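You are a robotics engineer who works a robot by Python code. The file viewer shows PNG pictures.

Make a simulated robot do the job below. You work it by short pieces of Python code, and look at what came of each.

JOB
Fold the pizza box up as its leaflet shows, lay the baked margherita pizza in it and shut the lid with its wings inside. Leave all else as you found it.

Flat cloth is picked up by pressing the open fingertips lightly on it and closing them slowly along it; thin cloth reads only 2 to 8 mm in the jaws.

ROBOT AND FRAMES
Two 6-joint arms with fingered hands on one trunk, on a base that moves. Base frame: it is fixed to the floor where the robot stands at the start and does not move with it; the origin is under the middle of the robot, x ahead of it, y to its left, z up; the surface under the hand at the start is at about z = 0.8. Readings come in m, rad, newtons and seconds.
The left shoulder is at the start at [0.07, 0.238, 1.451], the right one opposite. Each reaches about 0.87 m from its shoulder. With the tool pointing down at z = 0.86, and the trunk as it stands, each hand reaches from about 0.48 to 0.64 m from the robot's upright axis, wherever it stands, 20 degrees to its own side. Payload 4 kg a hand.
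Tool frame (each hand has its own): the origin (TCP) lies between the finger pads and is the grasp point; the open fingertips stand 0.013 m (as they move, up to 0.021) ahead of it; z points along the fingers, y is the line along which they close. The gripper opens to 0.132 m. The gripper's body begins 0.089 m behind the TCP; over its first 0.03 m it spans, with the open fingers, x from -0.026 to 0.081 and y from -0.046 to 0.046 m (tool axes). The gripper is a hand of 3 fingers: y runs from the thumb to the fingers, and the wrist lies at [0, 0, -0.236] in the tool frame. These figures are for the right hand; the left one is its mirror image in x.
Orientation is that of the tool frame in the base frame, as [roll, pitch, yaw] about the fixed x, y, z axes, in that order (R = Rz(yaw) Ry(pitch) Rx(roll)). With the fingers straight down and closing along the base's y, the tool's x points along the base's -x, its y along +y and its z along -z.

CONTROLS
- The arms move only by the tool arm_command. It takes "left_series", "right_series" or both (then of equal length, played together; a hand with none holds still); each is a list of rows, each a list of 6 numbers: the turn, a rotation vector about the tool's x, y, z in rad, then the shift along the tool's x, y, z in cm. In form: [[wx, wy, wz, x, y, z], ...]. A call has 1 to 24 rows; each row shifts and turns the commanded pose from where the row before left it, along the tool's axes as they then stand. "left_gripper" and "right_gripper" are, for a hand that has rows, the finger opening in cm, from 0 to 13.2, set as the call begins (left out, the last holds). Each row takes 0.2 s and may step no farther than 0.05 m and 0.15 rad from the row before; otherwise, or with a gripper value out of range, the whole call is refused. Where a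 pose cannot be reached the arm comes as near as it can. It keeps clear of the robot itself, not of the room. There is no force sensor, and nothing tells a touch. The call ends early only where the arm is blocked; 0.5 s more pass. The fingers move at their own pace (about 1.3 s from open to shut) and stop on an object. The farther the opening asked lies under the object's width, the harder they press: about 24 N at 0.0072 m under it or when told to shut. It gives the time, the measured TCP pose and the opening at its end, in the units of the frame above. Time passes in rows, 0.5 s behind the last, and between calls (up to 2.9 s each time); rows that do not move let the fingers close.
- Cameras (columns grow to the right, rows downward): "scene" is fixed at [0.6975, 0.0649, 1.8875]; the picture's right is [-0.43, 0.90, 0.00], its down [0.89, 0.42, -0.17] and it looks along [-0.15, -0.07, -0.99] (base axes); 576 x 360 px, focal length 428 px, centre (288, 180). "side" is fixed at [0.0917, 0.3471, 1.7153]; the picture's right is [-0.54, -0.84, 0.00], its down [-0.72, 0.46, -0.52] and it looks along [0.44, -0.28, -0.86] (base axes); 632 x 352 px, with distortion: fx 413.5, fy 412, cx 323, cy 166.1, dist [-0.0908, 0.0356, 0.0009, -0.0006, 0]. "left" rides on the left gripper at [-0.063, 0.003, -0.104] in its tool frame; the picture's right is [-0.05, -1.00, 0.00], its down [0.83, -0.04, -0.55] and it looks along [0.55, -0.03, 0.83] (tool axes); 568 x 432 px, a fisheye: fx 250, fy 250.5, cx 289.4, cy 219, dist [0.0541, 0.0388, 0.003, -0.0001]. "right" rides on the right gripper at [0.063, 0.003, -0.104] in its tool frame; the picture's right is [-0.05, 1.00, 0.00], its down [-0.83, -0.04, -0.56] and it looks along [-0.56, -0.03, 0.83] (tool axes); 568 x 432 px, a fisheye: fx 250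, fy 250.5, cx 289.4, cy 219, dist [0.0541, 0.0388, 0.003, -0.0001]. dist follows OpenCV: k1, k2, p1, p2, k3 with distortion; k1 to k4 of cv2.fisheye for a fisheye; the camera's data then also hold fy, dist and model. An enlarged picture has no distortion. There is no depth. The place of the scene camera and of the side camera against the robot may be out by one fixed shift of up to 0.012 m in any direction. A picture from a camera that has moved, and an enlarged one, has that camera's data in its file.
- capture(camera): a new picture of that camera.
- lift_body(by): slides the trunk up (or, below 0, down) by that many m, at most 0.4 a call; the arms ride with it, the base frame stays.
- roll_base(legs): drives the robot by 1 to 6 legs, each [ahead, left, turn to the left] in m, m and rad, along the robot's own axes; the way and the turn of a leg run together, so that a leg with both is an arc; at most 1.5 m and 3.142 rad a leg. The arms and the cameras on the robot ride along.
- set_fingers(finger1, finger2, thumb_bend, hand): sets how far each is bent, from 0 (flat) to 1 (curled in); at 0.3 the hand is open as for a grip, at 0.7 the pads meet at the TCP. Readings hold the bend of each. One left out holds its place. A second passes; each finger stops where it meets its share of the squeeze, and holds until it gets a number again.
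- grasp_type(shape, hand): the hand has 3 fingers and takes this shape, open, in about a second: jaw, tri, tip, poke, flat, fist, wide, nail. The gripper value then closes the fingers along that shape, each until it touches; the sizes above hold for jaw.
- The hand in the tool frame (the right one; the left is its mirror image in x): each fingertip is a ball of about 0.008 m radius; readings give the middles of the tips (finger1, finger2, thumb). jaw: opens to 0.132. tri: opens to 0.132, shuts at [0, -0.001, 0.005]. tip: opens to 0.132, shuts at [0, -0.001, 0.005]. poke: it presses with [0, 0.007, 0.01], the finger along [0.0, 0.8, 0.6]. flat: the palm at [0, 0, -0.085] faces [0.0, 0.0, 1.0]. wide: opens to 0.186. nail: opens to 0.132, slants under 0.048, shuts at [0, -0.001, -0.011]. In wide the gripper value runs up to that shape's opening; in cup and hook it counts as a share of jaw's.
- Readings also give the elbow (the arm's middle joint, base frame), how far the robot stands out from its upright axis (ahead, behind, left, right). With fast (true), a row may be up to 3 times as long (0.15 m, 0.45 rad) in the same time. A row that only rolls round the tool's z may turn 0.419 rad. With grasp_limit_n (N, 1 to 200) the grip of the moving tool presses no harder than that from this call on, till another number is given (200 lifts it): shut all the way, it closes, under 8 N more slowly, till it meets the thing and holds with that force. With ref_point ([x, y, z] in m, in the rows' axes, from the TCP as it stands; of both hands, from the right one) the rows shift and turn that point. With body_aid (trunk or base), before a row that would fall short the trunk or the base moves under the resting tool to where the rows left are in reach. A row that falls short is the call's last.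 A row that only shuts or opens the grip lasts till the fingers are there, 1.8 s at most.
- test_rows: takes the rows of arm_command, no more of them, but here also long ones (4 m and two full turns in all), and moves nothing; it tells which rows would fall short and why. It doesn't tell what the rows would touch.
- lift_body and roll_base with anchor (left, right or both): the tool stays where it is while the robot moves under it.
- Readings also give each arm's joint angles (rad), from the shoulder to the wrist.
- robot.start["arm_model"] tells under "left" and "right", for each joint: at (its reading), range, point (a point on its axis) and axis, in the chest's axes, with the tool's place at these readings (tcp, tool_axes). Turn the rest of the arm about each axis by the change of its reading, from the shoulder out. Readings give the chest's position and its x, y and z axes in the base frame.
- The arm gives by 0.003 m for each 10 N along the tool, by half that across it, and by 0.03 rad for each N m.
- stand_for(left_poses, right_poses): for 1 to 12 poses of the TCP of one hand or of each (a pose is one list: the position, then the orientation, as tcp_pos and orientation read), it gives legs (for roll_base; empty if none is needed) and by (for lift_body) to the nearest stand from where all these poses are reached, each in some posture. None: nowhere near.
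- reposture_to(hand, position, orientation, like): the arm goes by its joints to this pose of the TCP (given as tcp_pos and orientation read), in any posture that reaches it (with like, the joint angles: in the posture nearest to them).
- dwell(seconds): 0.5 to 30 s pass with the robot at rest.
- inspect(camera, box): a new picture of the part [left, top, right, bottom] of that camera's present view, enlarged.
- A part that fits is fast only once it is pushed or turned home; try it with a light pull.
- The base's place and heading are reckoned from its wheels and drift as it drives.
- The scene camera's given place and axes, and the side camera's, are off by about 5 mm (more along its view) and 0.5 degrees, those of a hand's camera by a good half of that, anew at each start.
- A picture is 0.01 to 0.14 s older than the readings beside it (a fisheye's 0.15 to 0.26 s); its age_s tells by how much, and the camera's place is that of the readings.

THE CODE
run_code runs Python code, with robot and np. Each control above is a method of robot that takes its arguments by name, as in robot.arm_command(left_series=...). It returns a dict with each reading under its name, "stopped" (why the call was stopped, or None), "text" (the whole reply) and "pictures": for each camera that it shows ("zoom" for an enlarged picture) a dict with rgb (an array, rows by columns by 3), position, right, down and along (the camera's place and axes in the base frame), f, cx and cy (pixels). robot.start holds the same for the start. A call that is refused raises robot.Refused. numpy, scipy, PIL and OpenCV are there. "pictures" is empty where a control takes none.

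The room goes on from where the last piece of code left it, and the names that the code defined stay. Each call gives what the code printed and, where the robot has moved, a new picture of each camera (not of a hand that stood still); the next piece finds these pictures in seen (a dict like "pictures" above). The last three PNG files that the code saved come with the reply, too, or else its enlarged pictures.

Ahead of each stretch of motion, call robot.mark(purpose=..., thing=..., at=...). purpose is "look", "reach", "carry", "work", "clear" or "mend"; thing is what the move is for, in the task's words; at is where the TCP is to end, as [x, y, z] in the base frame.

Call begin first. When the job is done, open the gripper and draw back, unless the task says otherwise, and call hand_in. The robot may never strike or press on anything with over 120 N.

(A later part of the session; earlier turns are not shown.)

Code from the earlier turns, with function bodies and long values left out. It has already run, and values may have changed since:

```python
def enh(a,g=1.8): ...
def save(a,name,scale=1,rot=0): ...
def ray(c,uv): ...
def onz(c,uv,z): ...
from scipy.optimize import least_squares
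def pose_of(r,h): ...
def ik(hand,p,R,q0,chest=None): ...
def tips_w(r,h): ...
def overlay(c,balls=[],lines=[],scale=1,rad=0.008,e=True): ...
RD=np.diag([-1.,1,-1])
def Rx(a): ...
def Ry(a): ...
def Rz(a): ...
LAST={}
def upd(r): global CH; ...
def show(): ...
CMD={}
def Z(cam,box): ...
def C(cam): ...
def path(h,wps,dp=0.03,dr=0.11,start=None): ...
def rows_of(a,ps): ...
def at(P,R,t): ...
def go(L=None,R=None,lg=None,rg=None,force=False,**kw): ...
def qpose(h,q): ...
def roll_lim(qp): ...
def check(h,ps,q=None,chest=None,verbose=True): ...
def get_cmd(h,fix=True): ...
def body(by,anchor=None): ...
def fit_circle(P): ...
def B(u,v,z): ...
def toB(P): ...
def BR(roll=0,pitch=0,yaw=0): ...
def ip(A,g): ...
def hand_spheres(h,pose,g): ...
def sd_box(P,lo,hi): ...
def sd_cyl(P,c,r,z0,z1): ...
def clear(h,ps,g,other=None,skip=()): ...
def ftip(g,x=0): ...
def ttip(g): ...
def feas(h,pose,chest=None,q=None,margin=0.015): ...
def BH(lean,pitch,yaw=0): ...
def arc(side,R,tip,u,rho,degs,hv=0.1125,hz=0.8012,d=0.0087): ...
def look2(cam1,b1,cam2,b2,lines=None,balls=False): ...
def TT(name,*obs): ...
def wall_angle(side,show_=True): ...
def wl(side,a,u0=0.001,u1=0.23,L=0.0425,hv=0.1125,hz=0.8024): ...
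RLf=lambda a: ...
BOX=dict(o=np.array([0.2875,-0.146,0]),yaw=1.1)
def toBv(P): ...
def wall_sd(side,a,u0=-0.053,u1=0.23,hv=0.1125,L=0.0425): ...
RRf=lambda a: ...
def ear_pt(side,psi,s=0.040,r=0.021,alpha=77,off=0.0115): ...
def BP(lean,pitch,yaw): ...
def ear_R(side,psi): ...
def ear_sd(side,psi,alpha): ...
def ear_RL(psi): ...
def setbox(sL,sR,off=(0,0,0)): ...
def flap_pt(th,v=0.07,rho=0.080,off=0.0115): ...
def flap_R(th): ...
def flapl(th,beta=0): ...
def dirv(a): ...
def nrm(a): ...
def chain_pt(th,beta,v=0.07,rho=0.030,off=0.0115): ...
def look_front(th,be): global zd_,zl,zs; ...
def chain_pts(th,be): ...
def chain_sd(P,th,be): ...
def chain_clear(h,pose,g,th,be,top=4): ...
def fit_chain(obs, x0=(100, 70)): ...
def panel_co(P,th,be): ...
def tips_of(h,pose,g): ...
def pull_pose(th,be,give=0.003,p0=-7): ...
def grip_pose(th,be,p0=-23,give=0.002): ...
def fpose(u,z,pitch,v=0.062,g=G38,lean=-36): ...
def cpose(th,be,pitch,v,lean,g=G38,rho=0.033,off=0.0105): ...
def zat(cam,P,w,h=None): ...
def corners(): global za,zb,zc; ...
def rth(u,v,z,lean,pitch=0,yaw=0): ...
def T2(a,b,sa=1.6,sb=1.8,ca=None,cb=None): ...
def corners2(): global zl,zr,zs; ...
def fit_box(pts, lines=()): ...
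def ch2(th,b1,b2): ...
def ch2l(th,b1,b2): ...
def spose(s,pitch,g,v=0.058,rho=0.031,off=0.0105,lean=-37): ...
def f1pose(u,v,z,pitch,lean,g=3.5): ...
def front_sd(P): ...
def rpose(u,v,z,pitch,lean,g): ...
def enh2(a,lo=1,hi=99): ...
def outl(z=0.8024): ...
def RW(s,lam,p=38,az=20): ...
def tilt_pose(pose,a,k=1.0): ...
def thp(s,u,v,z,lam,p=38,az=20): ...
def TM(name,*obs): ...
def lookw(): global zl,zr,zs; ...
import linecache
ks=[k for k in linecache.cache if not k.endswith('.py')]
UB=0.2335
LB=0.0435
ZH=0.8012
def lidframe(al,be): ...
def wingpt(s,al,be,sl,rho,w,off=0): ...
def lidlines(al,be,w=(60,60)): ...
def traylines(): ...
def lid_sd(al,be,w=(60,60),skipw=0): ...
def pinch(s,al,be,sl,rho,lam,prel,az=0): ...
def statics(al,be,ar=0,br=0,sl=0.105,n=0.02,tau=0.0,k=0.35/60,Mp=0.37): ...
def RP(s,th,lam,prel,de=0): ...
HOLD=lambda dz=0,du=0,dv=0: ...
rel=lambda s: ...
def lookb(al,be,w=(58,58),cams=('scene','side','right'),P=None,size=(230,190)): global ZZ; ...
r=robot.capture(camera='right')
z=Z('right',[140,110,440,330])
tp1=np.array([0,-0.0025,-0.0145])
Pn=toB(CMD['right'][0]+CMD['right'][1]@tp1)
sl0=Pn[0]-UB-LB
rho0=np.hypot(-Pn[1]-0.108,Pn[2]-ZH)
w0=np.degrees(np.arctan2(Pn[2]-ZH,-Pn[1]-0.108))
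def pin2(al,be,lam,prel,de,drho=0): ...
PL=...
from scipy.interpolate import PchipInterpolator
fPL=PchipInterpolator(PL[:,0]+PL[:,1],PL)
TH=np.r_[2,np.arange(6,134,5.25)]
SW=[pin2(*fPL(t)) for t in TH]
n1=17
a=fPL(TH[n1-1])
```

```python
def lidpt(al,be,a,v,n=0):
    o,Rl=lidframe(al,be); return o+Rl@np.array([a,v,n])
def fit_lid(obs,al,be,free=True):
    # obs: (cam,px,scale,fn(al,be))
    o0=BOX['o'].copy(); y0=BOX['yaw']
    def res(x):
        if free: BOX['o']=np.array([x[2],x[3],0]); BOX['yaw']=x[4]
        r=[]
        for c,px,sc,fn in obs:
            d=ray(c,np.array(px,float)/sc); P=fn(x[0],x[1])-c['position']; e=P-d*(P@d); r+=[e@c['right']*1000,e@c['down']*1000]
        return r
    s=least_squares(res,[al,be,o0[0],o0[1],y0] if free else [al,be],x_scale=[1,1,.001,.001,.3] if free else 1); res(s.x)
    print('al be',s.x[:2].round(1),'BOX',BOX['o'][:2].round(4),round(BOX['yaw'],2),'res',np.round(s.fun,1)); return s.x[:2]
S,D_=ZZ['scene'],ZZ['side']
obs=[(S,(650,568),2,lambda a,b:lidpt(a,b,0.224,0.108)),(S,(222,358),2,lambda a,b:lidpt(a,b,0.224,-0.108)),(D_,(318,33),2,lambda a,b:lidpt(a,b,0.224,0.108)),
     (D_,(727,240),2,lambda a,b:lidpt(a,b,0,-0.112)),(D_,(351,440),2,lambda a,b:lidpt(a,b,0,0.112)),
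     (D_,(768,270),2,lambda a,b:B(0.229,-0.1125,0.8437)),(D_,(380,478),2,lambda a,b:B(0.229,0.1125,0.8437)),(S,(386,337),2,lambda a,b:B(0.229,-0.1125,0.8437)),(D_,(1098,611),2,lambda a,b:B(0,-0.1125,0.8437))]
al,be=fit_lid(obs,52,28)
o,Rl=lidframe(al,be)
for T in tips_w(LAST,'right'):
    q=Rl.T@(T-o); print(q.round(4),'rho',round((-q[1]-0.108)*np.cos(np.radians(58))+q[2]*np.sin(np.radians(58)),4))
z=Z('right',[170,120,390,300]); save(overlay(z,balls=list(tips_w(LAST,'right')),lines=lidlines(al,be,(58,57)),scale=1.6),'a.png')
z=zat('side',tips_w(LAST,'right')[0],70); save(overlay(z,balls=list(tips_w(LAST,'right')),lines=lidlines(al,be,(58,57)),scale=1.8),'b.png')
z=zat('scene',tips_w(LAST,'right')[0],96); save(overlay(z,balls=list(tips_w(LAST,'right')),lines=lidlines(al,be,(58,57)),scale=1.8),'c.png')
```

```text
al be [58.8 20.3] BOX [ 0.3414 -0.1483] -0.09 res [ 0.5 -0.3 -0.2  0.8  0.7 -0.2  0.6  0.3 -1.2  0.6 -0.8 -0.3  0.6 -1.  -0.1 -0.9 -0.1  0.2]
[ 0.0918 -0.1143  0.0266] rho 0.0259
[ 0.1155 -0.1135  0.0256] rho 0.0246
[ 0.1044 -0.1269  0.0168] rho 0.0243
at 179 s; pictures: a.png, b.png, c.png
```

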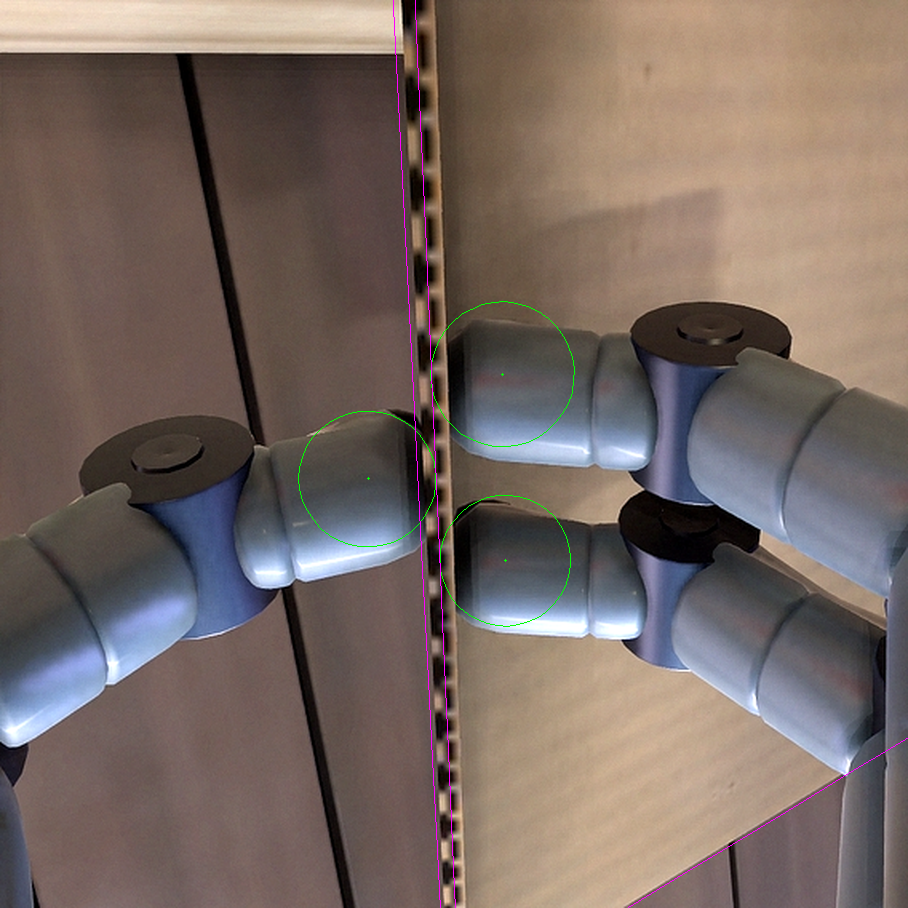

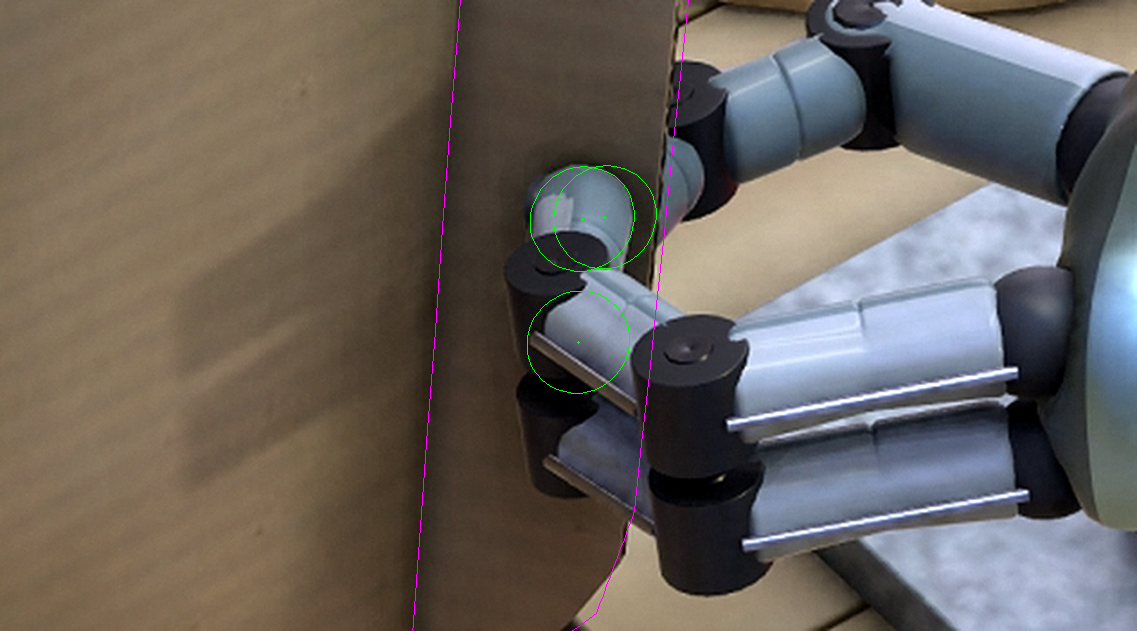

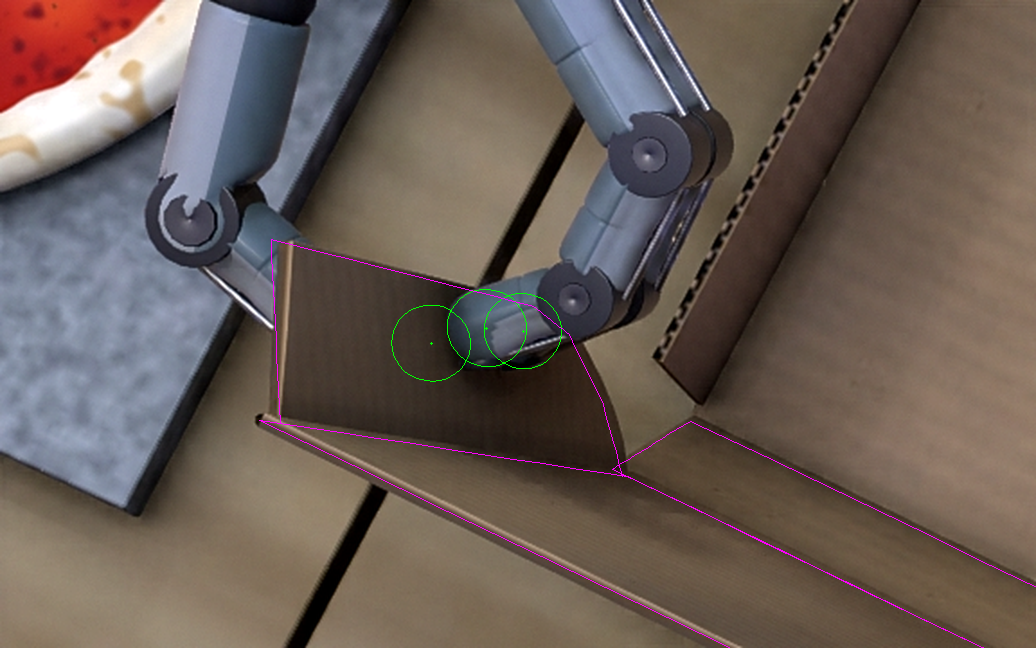

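```python
get_cmd('right',fix=False)
Pm=pose_of(LAST,'right'); q=Rl.T@(Pm[0]+Pm[1]@tp1-o); print(q)
sl0=q[0]; rho0=np.hypot(-q[1]-0.108,q[2]); w0=np.degrees(np.arctan2(q[2],-q[1]-0.108)); print(sl0,rho0,w0)
PL=np.array([(58.8,20.3,28.3,-10.5,6.3),(68,23,30,-19,8),(82,25,31,-33,10),(96,26,32,-45,11)],float)
fPL=PchipInterpolator(PL[:,0]+PL[:,1],PL)
TH=np.linspace(83,122,9); SW=[pin2(*fPL(t)) for t in TH]
check('right',SW); clear('right',SW,0,([pose_of(LAST,'left')],6.2),skip=('lid',))
print(np.round(rows_of(CMD['right'],SW)[:2],3))
robot.mark(purpose='work',thing='lid and back wall of the pizza box (leaflet step 7)',at=SW[-1][0].tolist())
go(R=SW); show(); lookb(96,26,(58,59),P=B(0.15,0,0.88),size=(260,220),cams=('scene','side','left'))
```

```text
right robot cmd - mine (mm) [0.  0.3 0. ] rot [ 0.0001 -0.0003  0.    ]
[ 0.1044 -0.1202  0.0246]
0.10436693661159784 0.027485090594839546 63.73366777309743
right n 9 jmargin 0.27 body 0.126 elbow 1.77 err 0.0000 jump 0.07 bad [] q [-0.27 -0.03  0.    2.    0.84 -0.78 -2.73]
right clear: {'stone': '56mm@8 cam', 'wallR': '50mm@8 f1_1'}
[[-0.014 -0.029  0.012 -0.312  0.555 -1.002]
 [-0.013 -0.008 -0.045  0.378  0.686 -0.876]]
left [ 0.4095 -0.1465  0.8431] gap 0.0623 nail  err(mm) [ 0.7 -0.8  7.5] rot 0.013 
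   q [-0.243, -0.14, 0.0, 1.84, 0.929, -1.265, -1.848] 
   tips [[0.3882, -0.1686, 0.8699], [0.4102, -0.1652, 0.8798], [0.4196, -0.1226, 0.8121]] 
   tool [[-0.0118, 0.0389, -0.0014], [0.0125, 0.0392, -0.0011], [0.0003, -0.0404, -0.002]]
right [ 0.5027 -0.2604  0.9172] gap 0.0001 nail  err(mm) [-1.1 -1.3  2.6] rot 0.005 
   q [-0.278, -0.028, 0.0, 2.018, 0.838, -0.777, -2.731] 
   tips [[0.4906, -0.2673, 0.9089], [0.4924, -0.2596, 0.9321], [0.5008, -0.2756, 0.9236]] 
   tool [[0.0118, 0.0039, -0.0104], [-0.0126, 0.0035, -0.0125], [0.0001, -0.0119, -0.0116]]
chest [-0.0092, -0.1541, 1.2873] base [-0.0095, -0.1527, 0.001] t 181.5
left [[0.0469, -0.0202, 0.0699], [0.0688, -0.0169, 0.0798], [0.0782, 0.0258, 0.0121]]
right [[0.1494, -0.1189, 0.1089], [0.1512, -0.1111, 0.1321], [0.1596, -0.1271, 0.1236]]
at 181 s; pictures: scene, right, side, a.png, b.png, c.png
```

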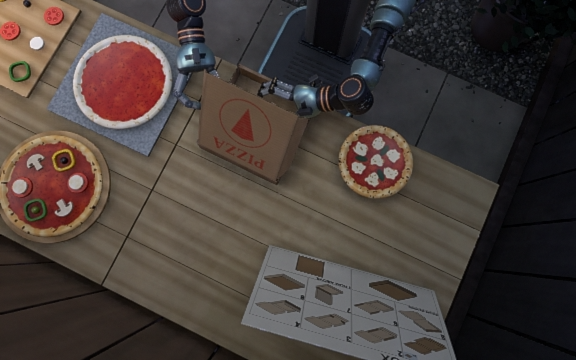

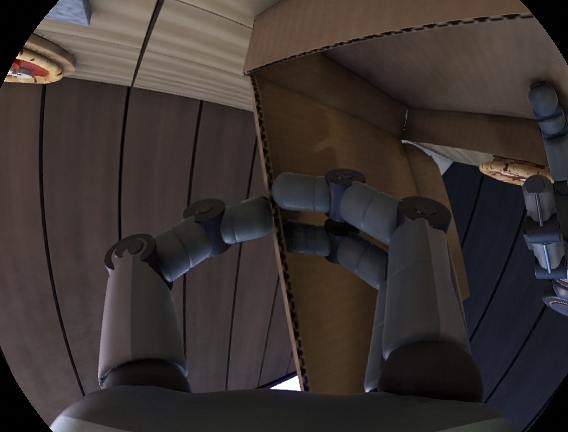

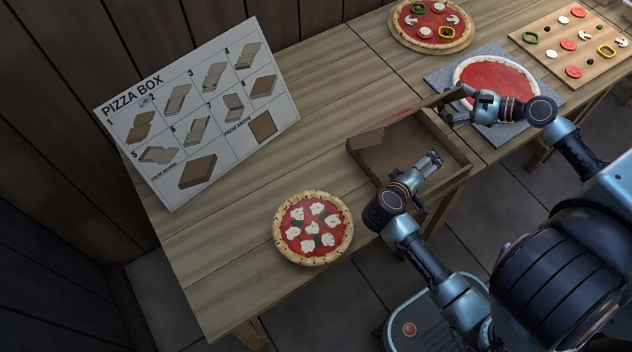

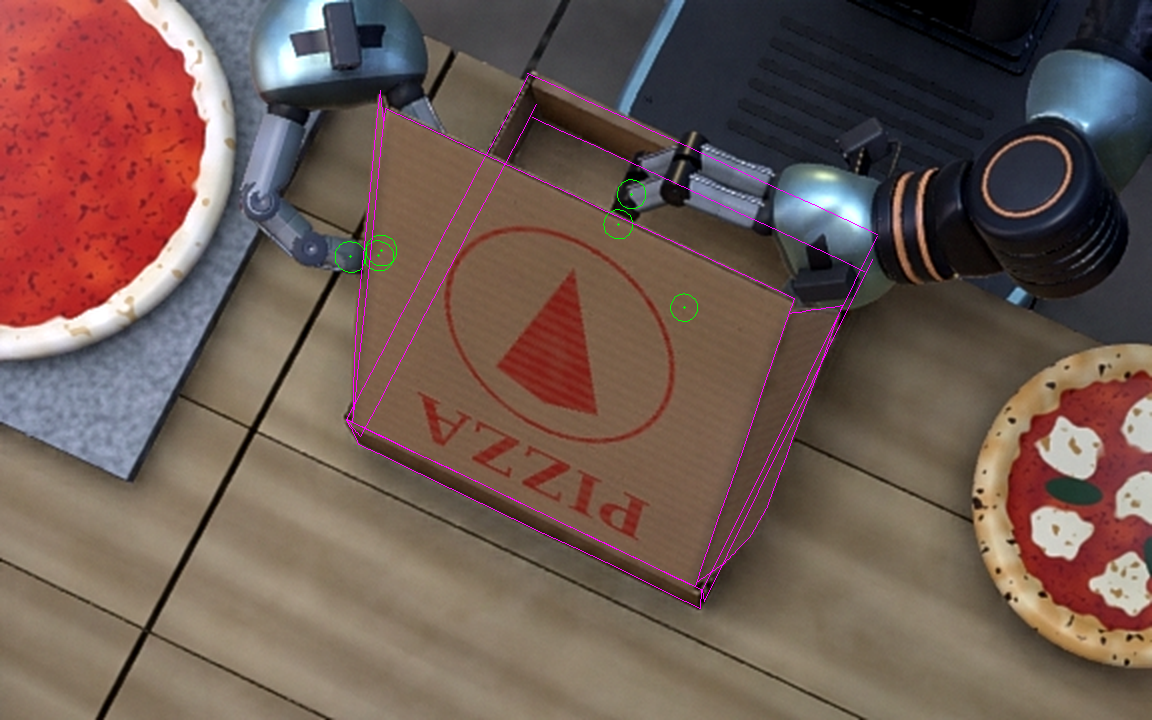

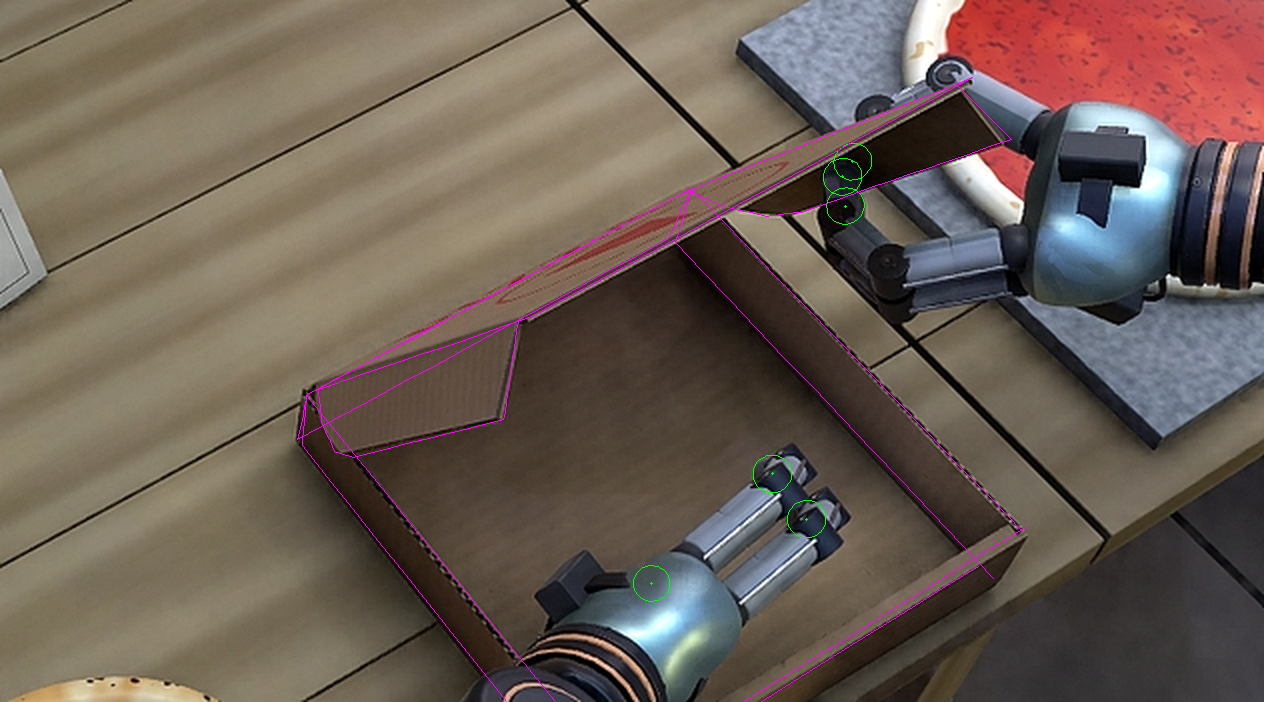

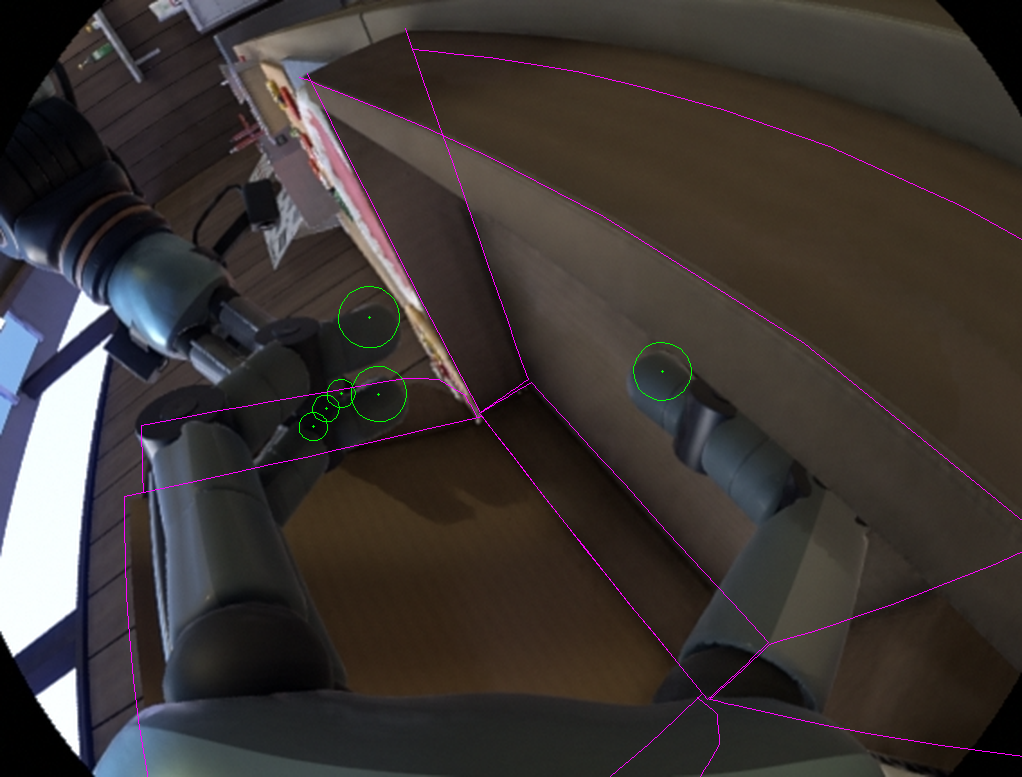

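```python
z1=zat('side',B(0.232,0.112,0.83),50,40); save(enh(z1['rgb']),'a.png',1.8)
z2=zat('scene',B(0.232,0.112,0.84),60,45); save(enh(z2['rgb']),'b.png',1.8)
z3=zat('right',B(0.232,-0.112,0.835),120,100); save(enh(z3['rgb']),'c.png',1.6)
```

```text
at 181 s; pictures: a.png, b.png, c.png
```

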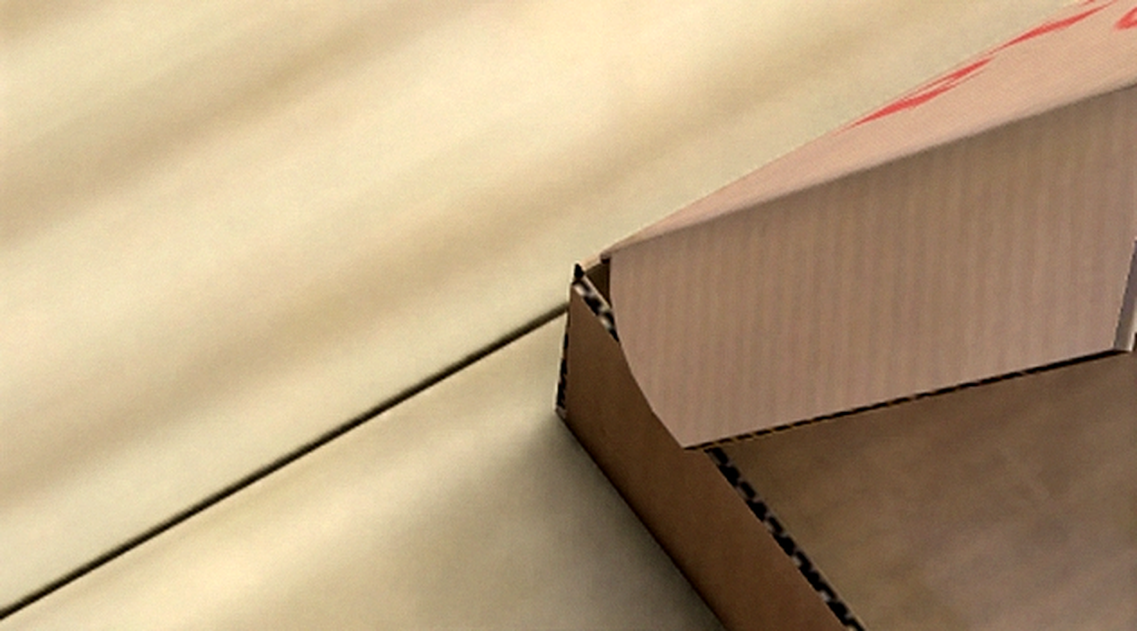

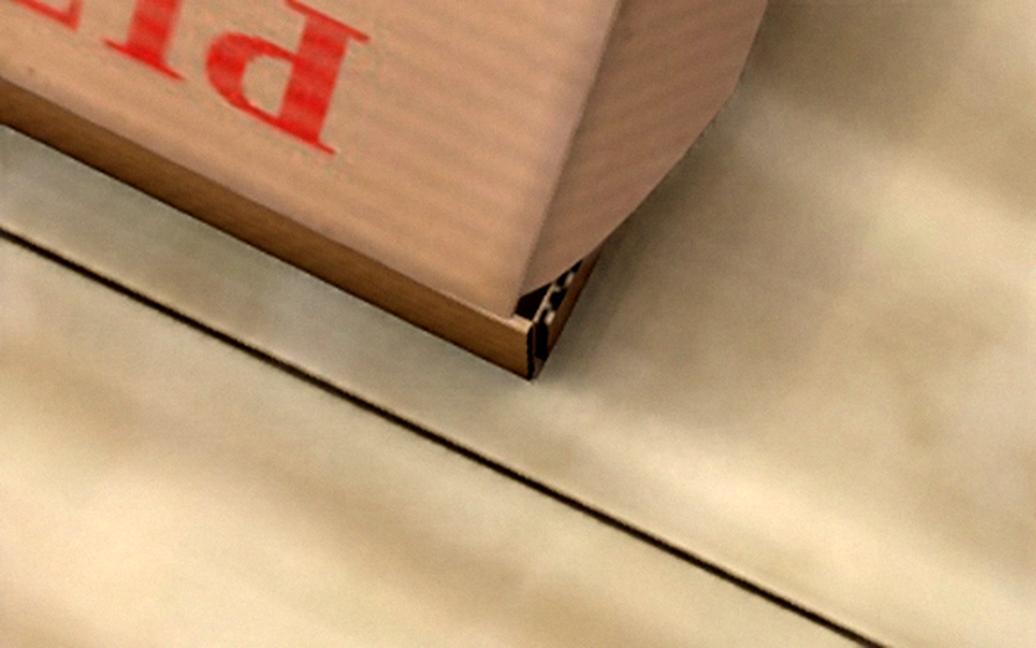

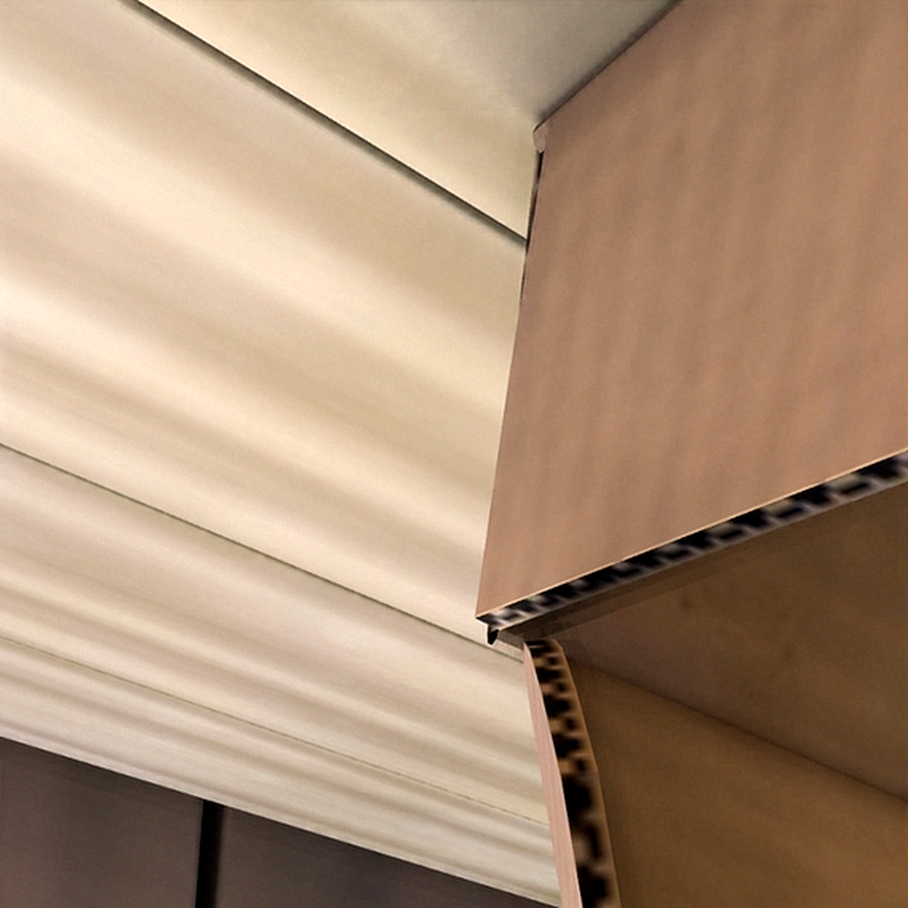

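```python
PL=np.array([(52,11,28,2,5),(65,16,29,-12,7),(80,21,31,-29,9),(96,26,32,-45,11)],float)
fPL=PchipInterpolator(PL[:,0]+PL[:,1],PL)
TH=np.linspace(116,63,9); SW=[pin2(*fPL(t)) for t in TH]
check('right',SW)
robot.mark(purpose='work',thing='lid of the pizza box, eased back to stand open',at=SW[-1][0].tolist())
go(R=SW); show(); lookb(52,11,(58,59),P=B(0.22,0,0.88),size=(260,220),cams=('scene','side','right'))
```

```text
right n 9 jmargin 0.35 body 0.145 elbow 1.62 err 0.0000 jump 0.08 bad [] q [ 0.17 -0.01  0.    1.62  0.8  -0.84 -2.17]
left [ 0.411  -0.1468  0.8434] gap 0.0623 nail  err(mm) [ 2.2 -1.1  7.8] rot 0.015 
   q [-0.243, -0.14, 0.0, 1.841, 0.929, -1.264, -1.848] 
   tips [[0.3897, -0.1689, 0.8701], [0.4117, -0.1655, 0.88], [0.4211, -0.1229, 0.8124]] 
   tool [[-0.0118, 0.0389, -0.0014], [0.0125, 0.0392, -0.0011], [0.0003, -0.0404, -0.002]]
right [ 0.635  -0.2586  0.9361] gap 0.0001 nail  err(mm) [-1.8  0.3  0.9] rot 0.006 
   q [0.157, -0.007, 0.0, 1.644, 0.81, -0.846, -2.161] 
   tips [[0.6188, -0.26, 0.9304], [0.6294, -0.2609, 0.9515], [0.6303, -0.2745, 0.9385]] 
   tool [[0.012, 0.0053, -0.0111], [-0.0116, 0.0047, -0.0109], [-0.0005, -0.0104, -0.0131]]
chest [-0.0091, -0.1539, 1.2874] base [-0.0095, -0.1527, 0.001] t 183.8
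left [[0.0484, -0.0206, 0.0701], [0.0703, -0.0172, 0.08], [0.0797, 0.0255, 0.0124]]
right [[0.2776, -0.1113, 0.1304], [0.2881, -0.1122, 0.1515], [0.2891, -0.1258, 0.1385]]
at 184 s; pictures: scene, right, side, a.png, b.png, c.png
```

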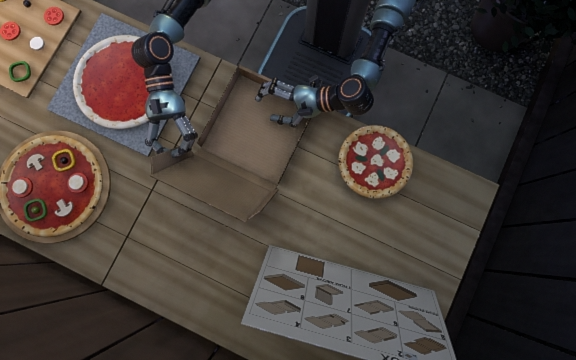

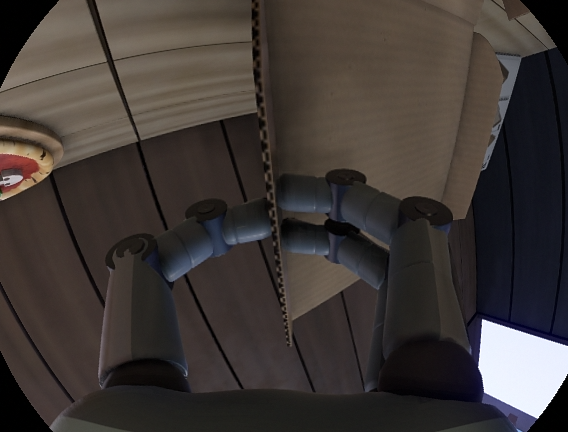

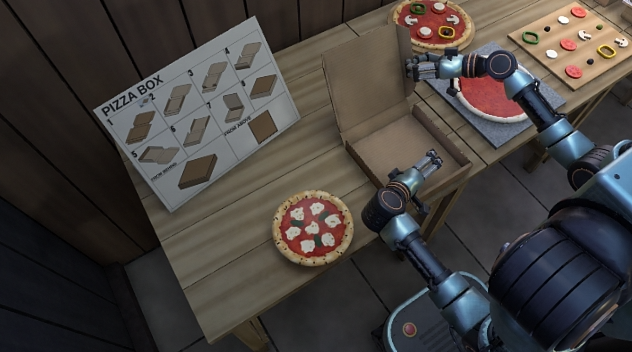

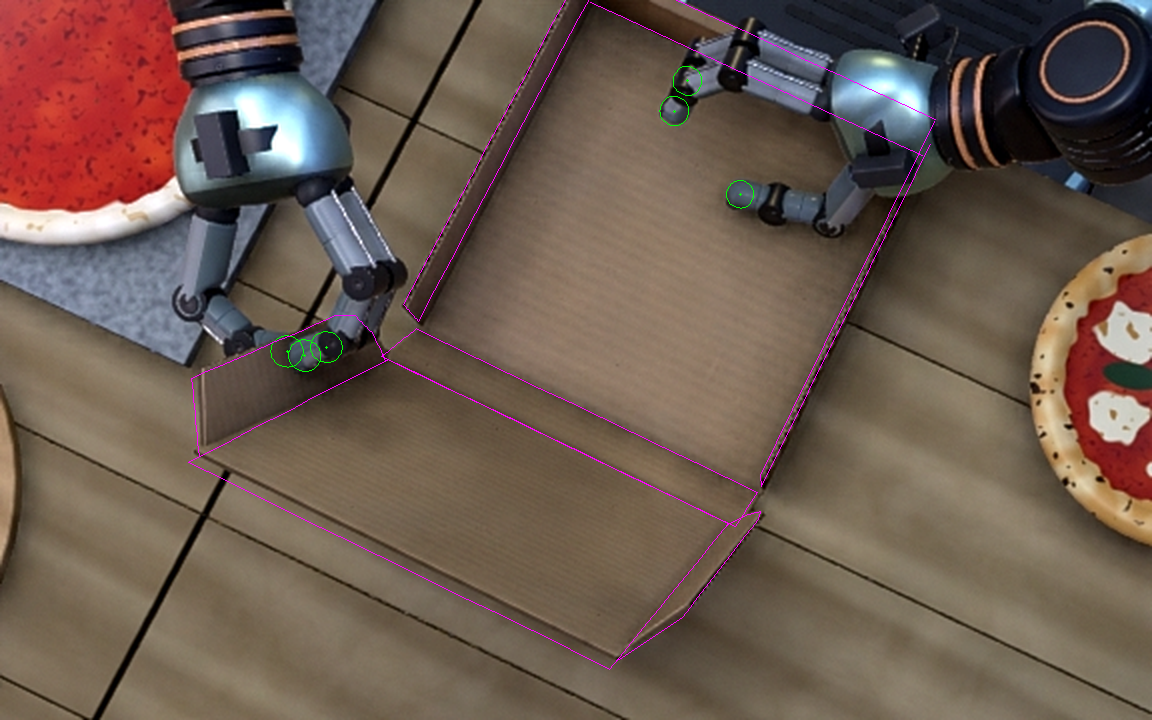

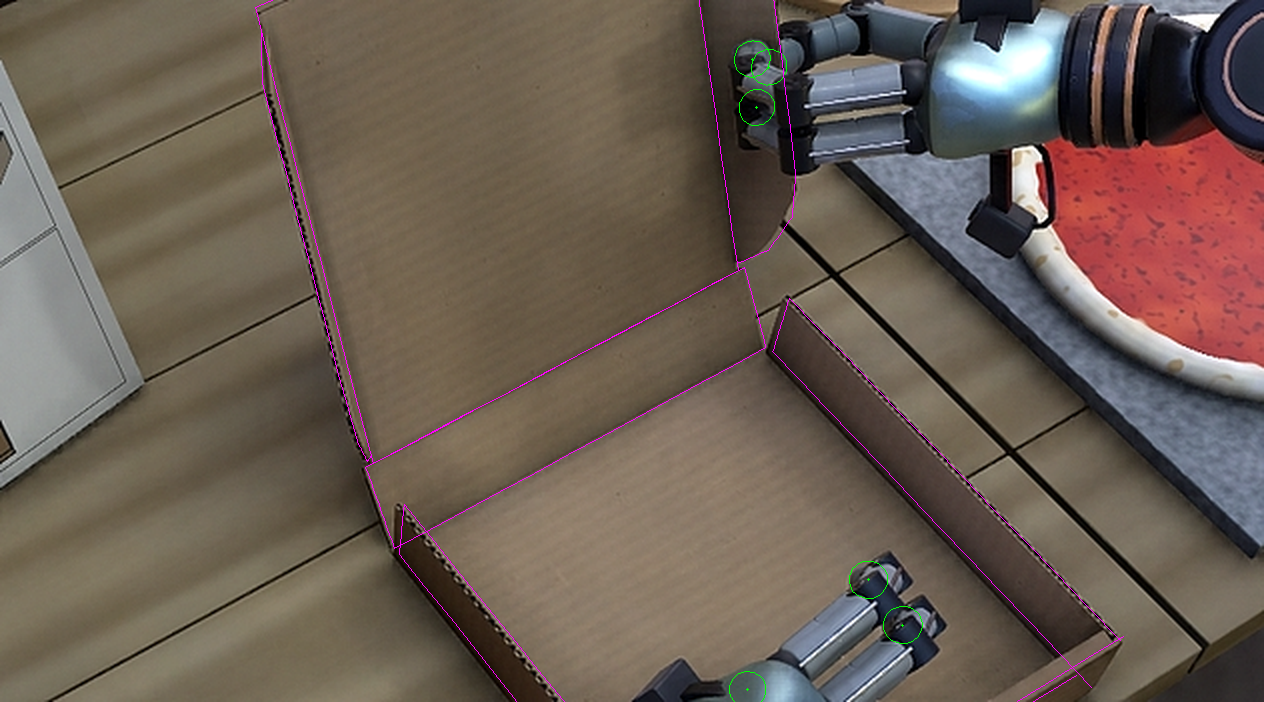

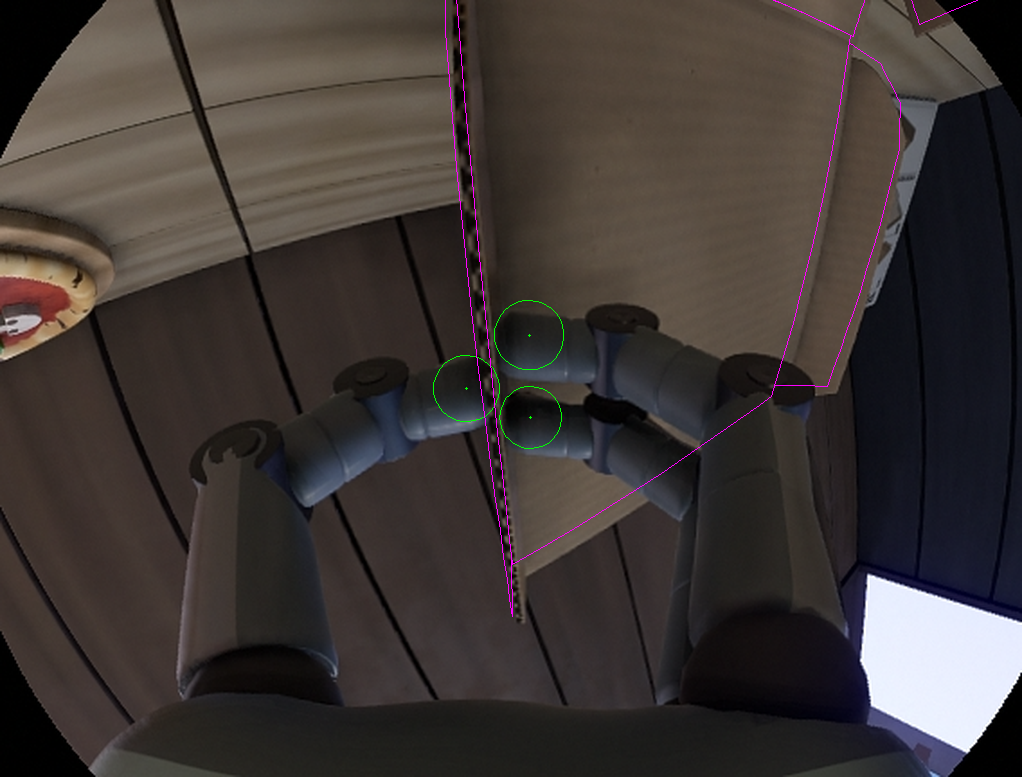

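```python
PZ=np.array([0.418,0.163,0.838])
pz1=zat('scene',PZ,100,100); pz2=zat('side',PZ,104,104)
def circ(c,r,z,n=72): t=np.linspace(0,2*np.pi,n+1); return np.c_[c[0]+r*np.cos(t),c[1]+r*np.sin(t),np.full(n+1,z)]
save(overlay(pz1,lines=[circ(PZ,0.094,0.838)],scale=2.4),'a.png'); save(overlay(pz2,lines=[circ(PZ,0.094,0.838)],scale=2.4),'b.png')
print(pz1['rgb'].shape,pz2['rgb'].shape)
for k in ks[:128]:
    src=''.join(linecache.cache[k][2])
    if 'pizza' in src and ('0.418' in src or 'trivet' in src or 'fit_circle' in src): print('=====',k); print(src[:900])
```

```text
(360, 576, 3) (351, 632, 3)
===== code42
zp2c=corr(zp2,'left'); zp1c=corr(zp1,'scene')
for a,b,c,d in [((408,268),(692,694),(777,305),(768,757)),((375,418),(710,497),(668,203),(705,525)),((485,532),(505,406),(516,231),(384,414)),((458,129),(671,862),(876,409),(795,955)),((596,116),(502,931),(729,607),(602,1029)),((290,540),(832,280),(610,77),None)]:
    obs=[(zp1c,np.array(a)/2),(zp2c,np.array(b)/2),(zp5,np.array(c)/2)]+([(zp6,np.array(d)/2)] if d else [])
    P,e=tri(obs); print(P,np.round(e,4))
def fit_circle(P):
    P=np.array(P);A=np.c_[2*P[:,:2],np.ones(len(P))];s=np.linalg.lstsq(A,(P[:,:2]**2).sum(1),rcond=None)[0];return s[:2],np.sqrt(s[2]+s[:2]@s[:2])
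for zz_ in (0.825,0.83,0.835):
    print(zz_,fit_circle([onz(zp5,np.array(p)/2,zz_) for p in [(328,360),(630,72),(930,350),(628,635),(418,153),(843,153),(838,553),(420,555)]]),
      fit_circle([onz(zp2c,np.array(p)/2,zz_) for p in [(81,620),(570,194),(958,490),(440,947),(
at 184 s; pictures: a.png, b.png
```

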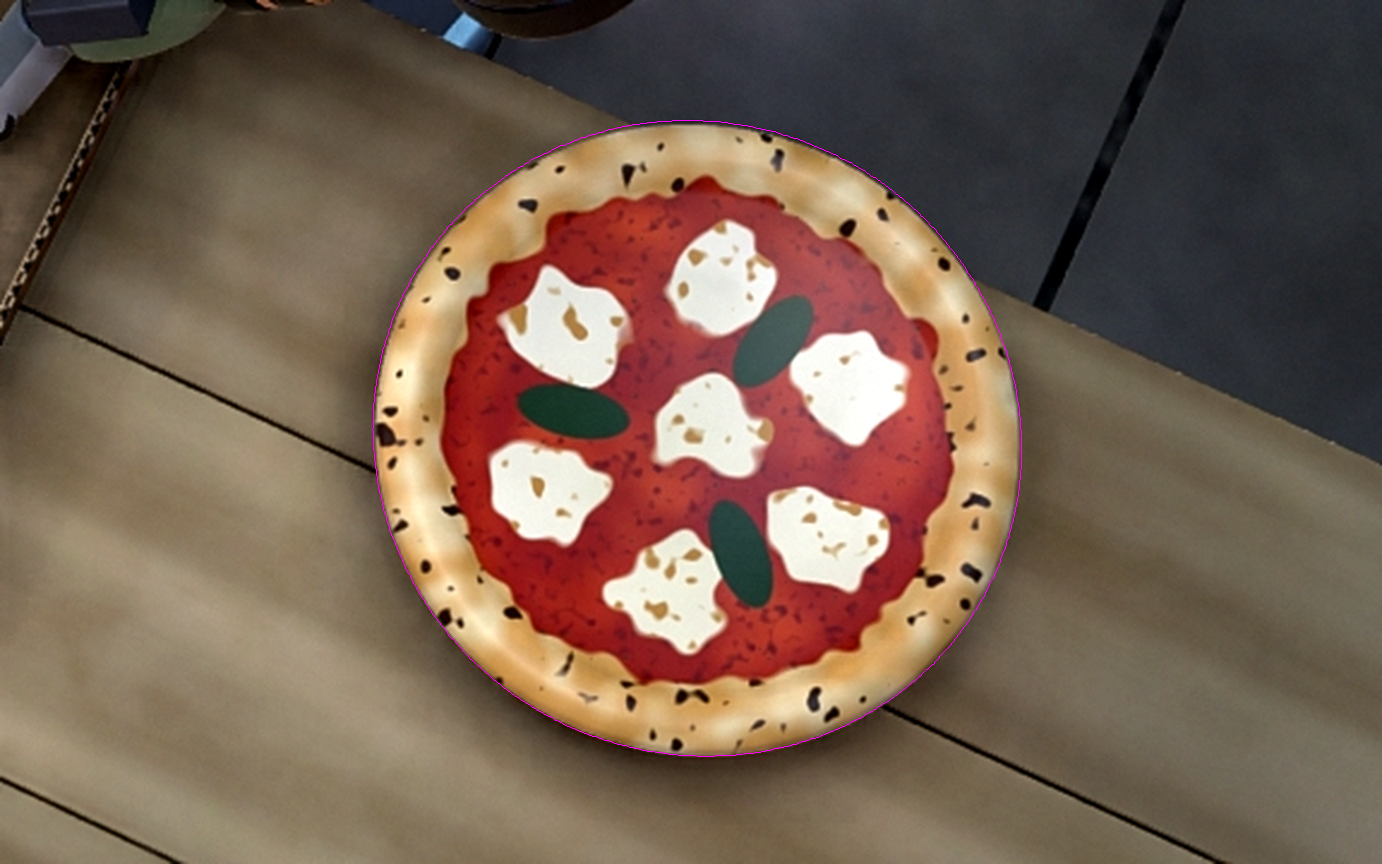

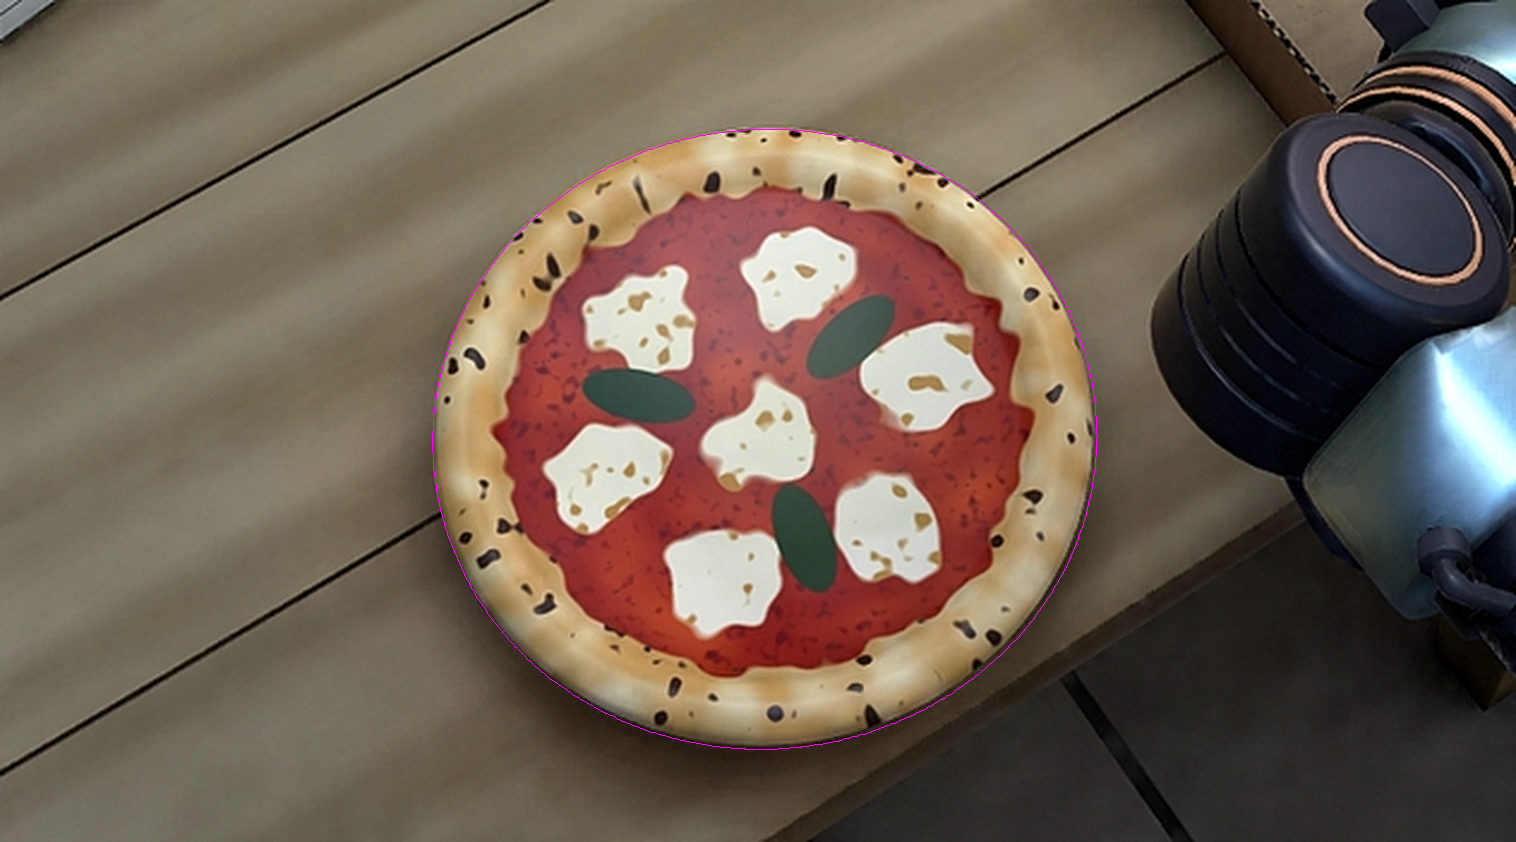

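```python
c=C('scene')
for nm,px,z in (('fence base',(1110,90),0),('fence base2',(1055,215),0),('table corner',(997,370),0.8),('pot near',(985,100),0),('pot left',(945,40),0.3),('pot top',(1000,75),0.35),('base front-left',(703,235),0.25)):
    print(nm,onz(c,np.array(px)/2,z).round(3))
z=Z('scene',[400,0,576,130]); save((255*(z['rgb']/255.)**0.5).astype(np.uint8),'a.png',2)
z=Z('side',[60,200,400,352]); save((255*(z['rgb']/255.)**0.5).astype(np.uint8),'b.png',2)
print(LAST['stands out'])
def CG(s,lam,thumb_near=True,pitch=0,yaw=0): return Rz(yaw)@Ry(-pitch)@Rx(-s*lam)@Rz(-90 if thumb_near else 90)@RD
for dz in (0,0.1):
 for dx in (0.47,0.53):
  for lam in (25,30,35):
    ch=(np.array([0,0,1.288+dz]),np.eye(3)); out=[]
    for h,s,tn in (('left',1,True),('right',-1,True),('right',-1,False)):
        R_=CG(s,lam,tn); p=np.array([dx,s*0.072,0.812])-R_@np.array([0,0,0.004])
        q,e,m=ik(h,p,R_,[0.1,0,0,1.6,0.5,-1.6,0],ch); out.append('%s e%.3f body %.2f q%s'%(h[0],e,q[1]+roll_lim(q[0]),np.round(q[[0,3,5,6]],2)))
    print(dz,dx,lam,*out)
```

```text
fence base [-0.684  0.778  0.   ]
fence base2 [-0.342  0.77   0.   ]
table corner [0.328 0.476 0.8  ]
pot near [-0.534  0.523  0.   ]
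pot left [-0.422  0.331  0.3  ]
pot top [-0.365  0.444  0.35 ]
base front-left [0.138 0.062 0.25 ]
[0.661, 0.236, 0.299, 0.299]
0 0.47 25 l e0.000 body -0.03 q[ 0.19  1.61 -1.78  0.09] r e0.000 body -0.03 q[ 0.19  1.61 -1.78  0.09] r e0.009 body -0.03 q[ 0.2   1.61 -1.79 -3.  ]
0 0.47 30 l e0.000 body 0.03 q[ 0.19  1.59 -1.76  0.11] r e0.000 body 0.02 q[ 0.19  1.59 -1.76  0.11] r e0.007 body 0.03 q[ 0.19  1.6  -1.76 -3.  ]
0 0.47 35 l e0.000 body 0.08 q[ 0.18  1.57 -1.72  0.11] r e0.000 body 0.08 q[ 0.18  1.57 -1.72  0.11] r e0.006 body 0.08 q[ 0.18  1.58 -1.73 -3.  ]
0 0.53 25 l e0.000 body 0.02 q[ 0.39  1.34 -1.71  0.1 ] r e0.000 body 0.02 q[ 0.39  1.34 -1.71  0.1 ] r e0.007 body 0.02 q[ 0.39  1.35 -1.71 -3.  ]
0 0.53 30 l e0.000 body 0.06 q[ 0.38  1.33 -1.68  0.09] r e0.000 body 0.06 q[ 0.38  1.33 -1.68  0.09] r e0.009 body 0.06 q[ 0.38  1.34 -1.69 -3.  ]
0 0.53 35 l e0.000 body 0.11 q[ 0.38  1.3  -1.65  0.08] r e0.000 body 0.11 q[ 0.38  1.3  -1.65  0.08] r e0.011 body 0.09 q[ 0.37  1.33 -1.66 -3.  ]
0.1 0.47 25 l e0.000 body 0.01 q[ 0.2   1.29 -1.48  0.  ] r e0.000 body 0.01 q[ 0.2   1.29 -1.48  0.  ] r e0.026 body -0.01 q[ 0.2  1.3 -1.5 -3. ]
0.1 0.47 30 l e0.000 body 0.06 q[ 0.2   1.26 -1.47 -0.03] r e0.000 body 0.05 q[ 0.2   1.26 -1.47 -0.02] r e0.030 body 0.03 q[ 0.19  1.31 -1.49 -3.  ]
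0.1 0.47 35 l e0.000 body 0.10 q[ 0.21  1.22 -1.45 -0.06] r e0.000 body 0.10 q[ 0.21  1.22 -1.45 -0.06] r e0.035 body 0.06 q[ 0.18  1.31 -1.48 -3.  ]
0.1 0.53 25 l e0.000 body 0.06 q[ 0.42  0.97 -1.39 -0.01] r e0.000 body 0.06 q[ 0.42  0.97 -1.39 -0.01] r e0.026 body 0.02 q[ 0.41  1.02 -1.41 -3.  ]
0.1 0.53 30 l e0.000 body 0.10 q[ 0.43  0.94 -1.37 -0.06] r e0.000 body 0.10 q[ 0.43  0.94 -1.37 -0.05] r e0.033 body 0.05 q[ 0.39  1.04 -1.4  -3.  ]
0.1 0.53 35 l e0.000 body 0.14 q[ 0.44  0.89 -1.36 -0.11] r e0.000 body 0.14 q[ 0.44  0.89 -1.36 -0.11] r e0.040 body 0.07 q[ 0.37  1.06 -1.4  -3.  ]
at 184 s; pictures: a.png, b.png
```

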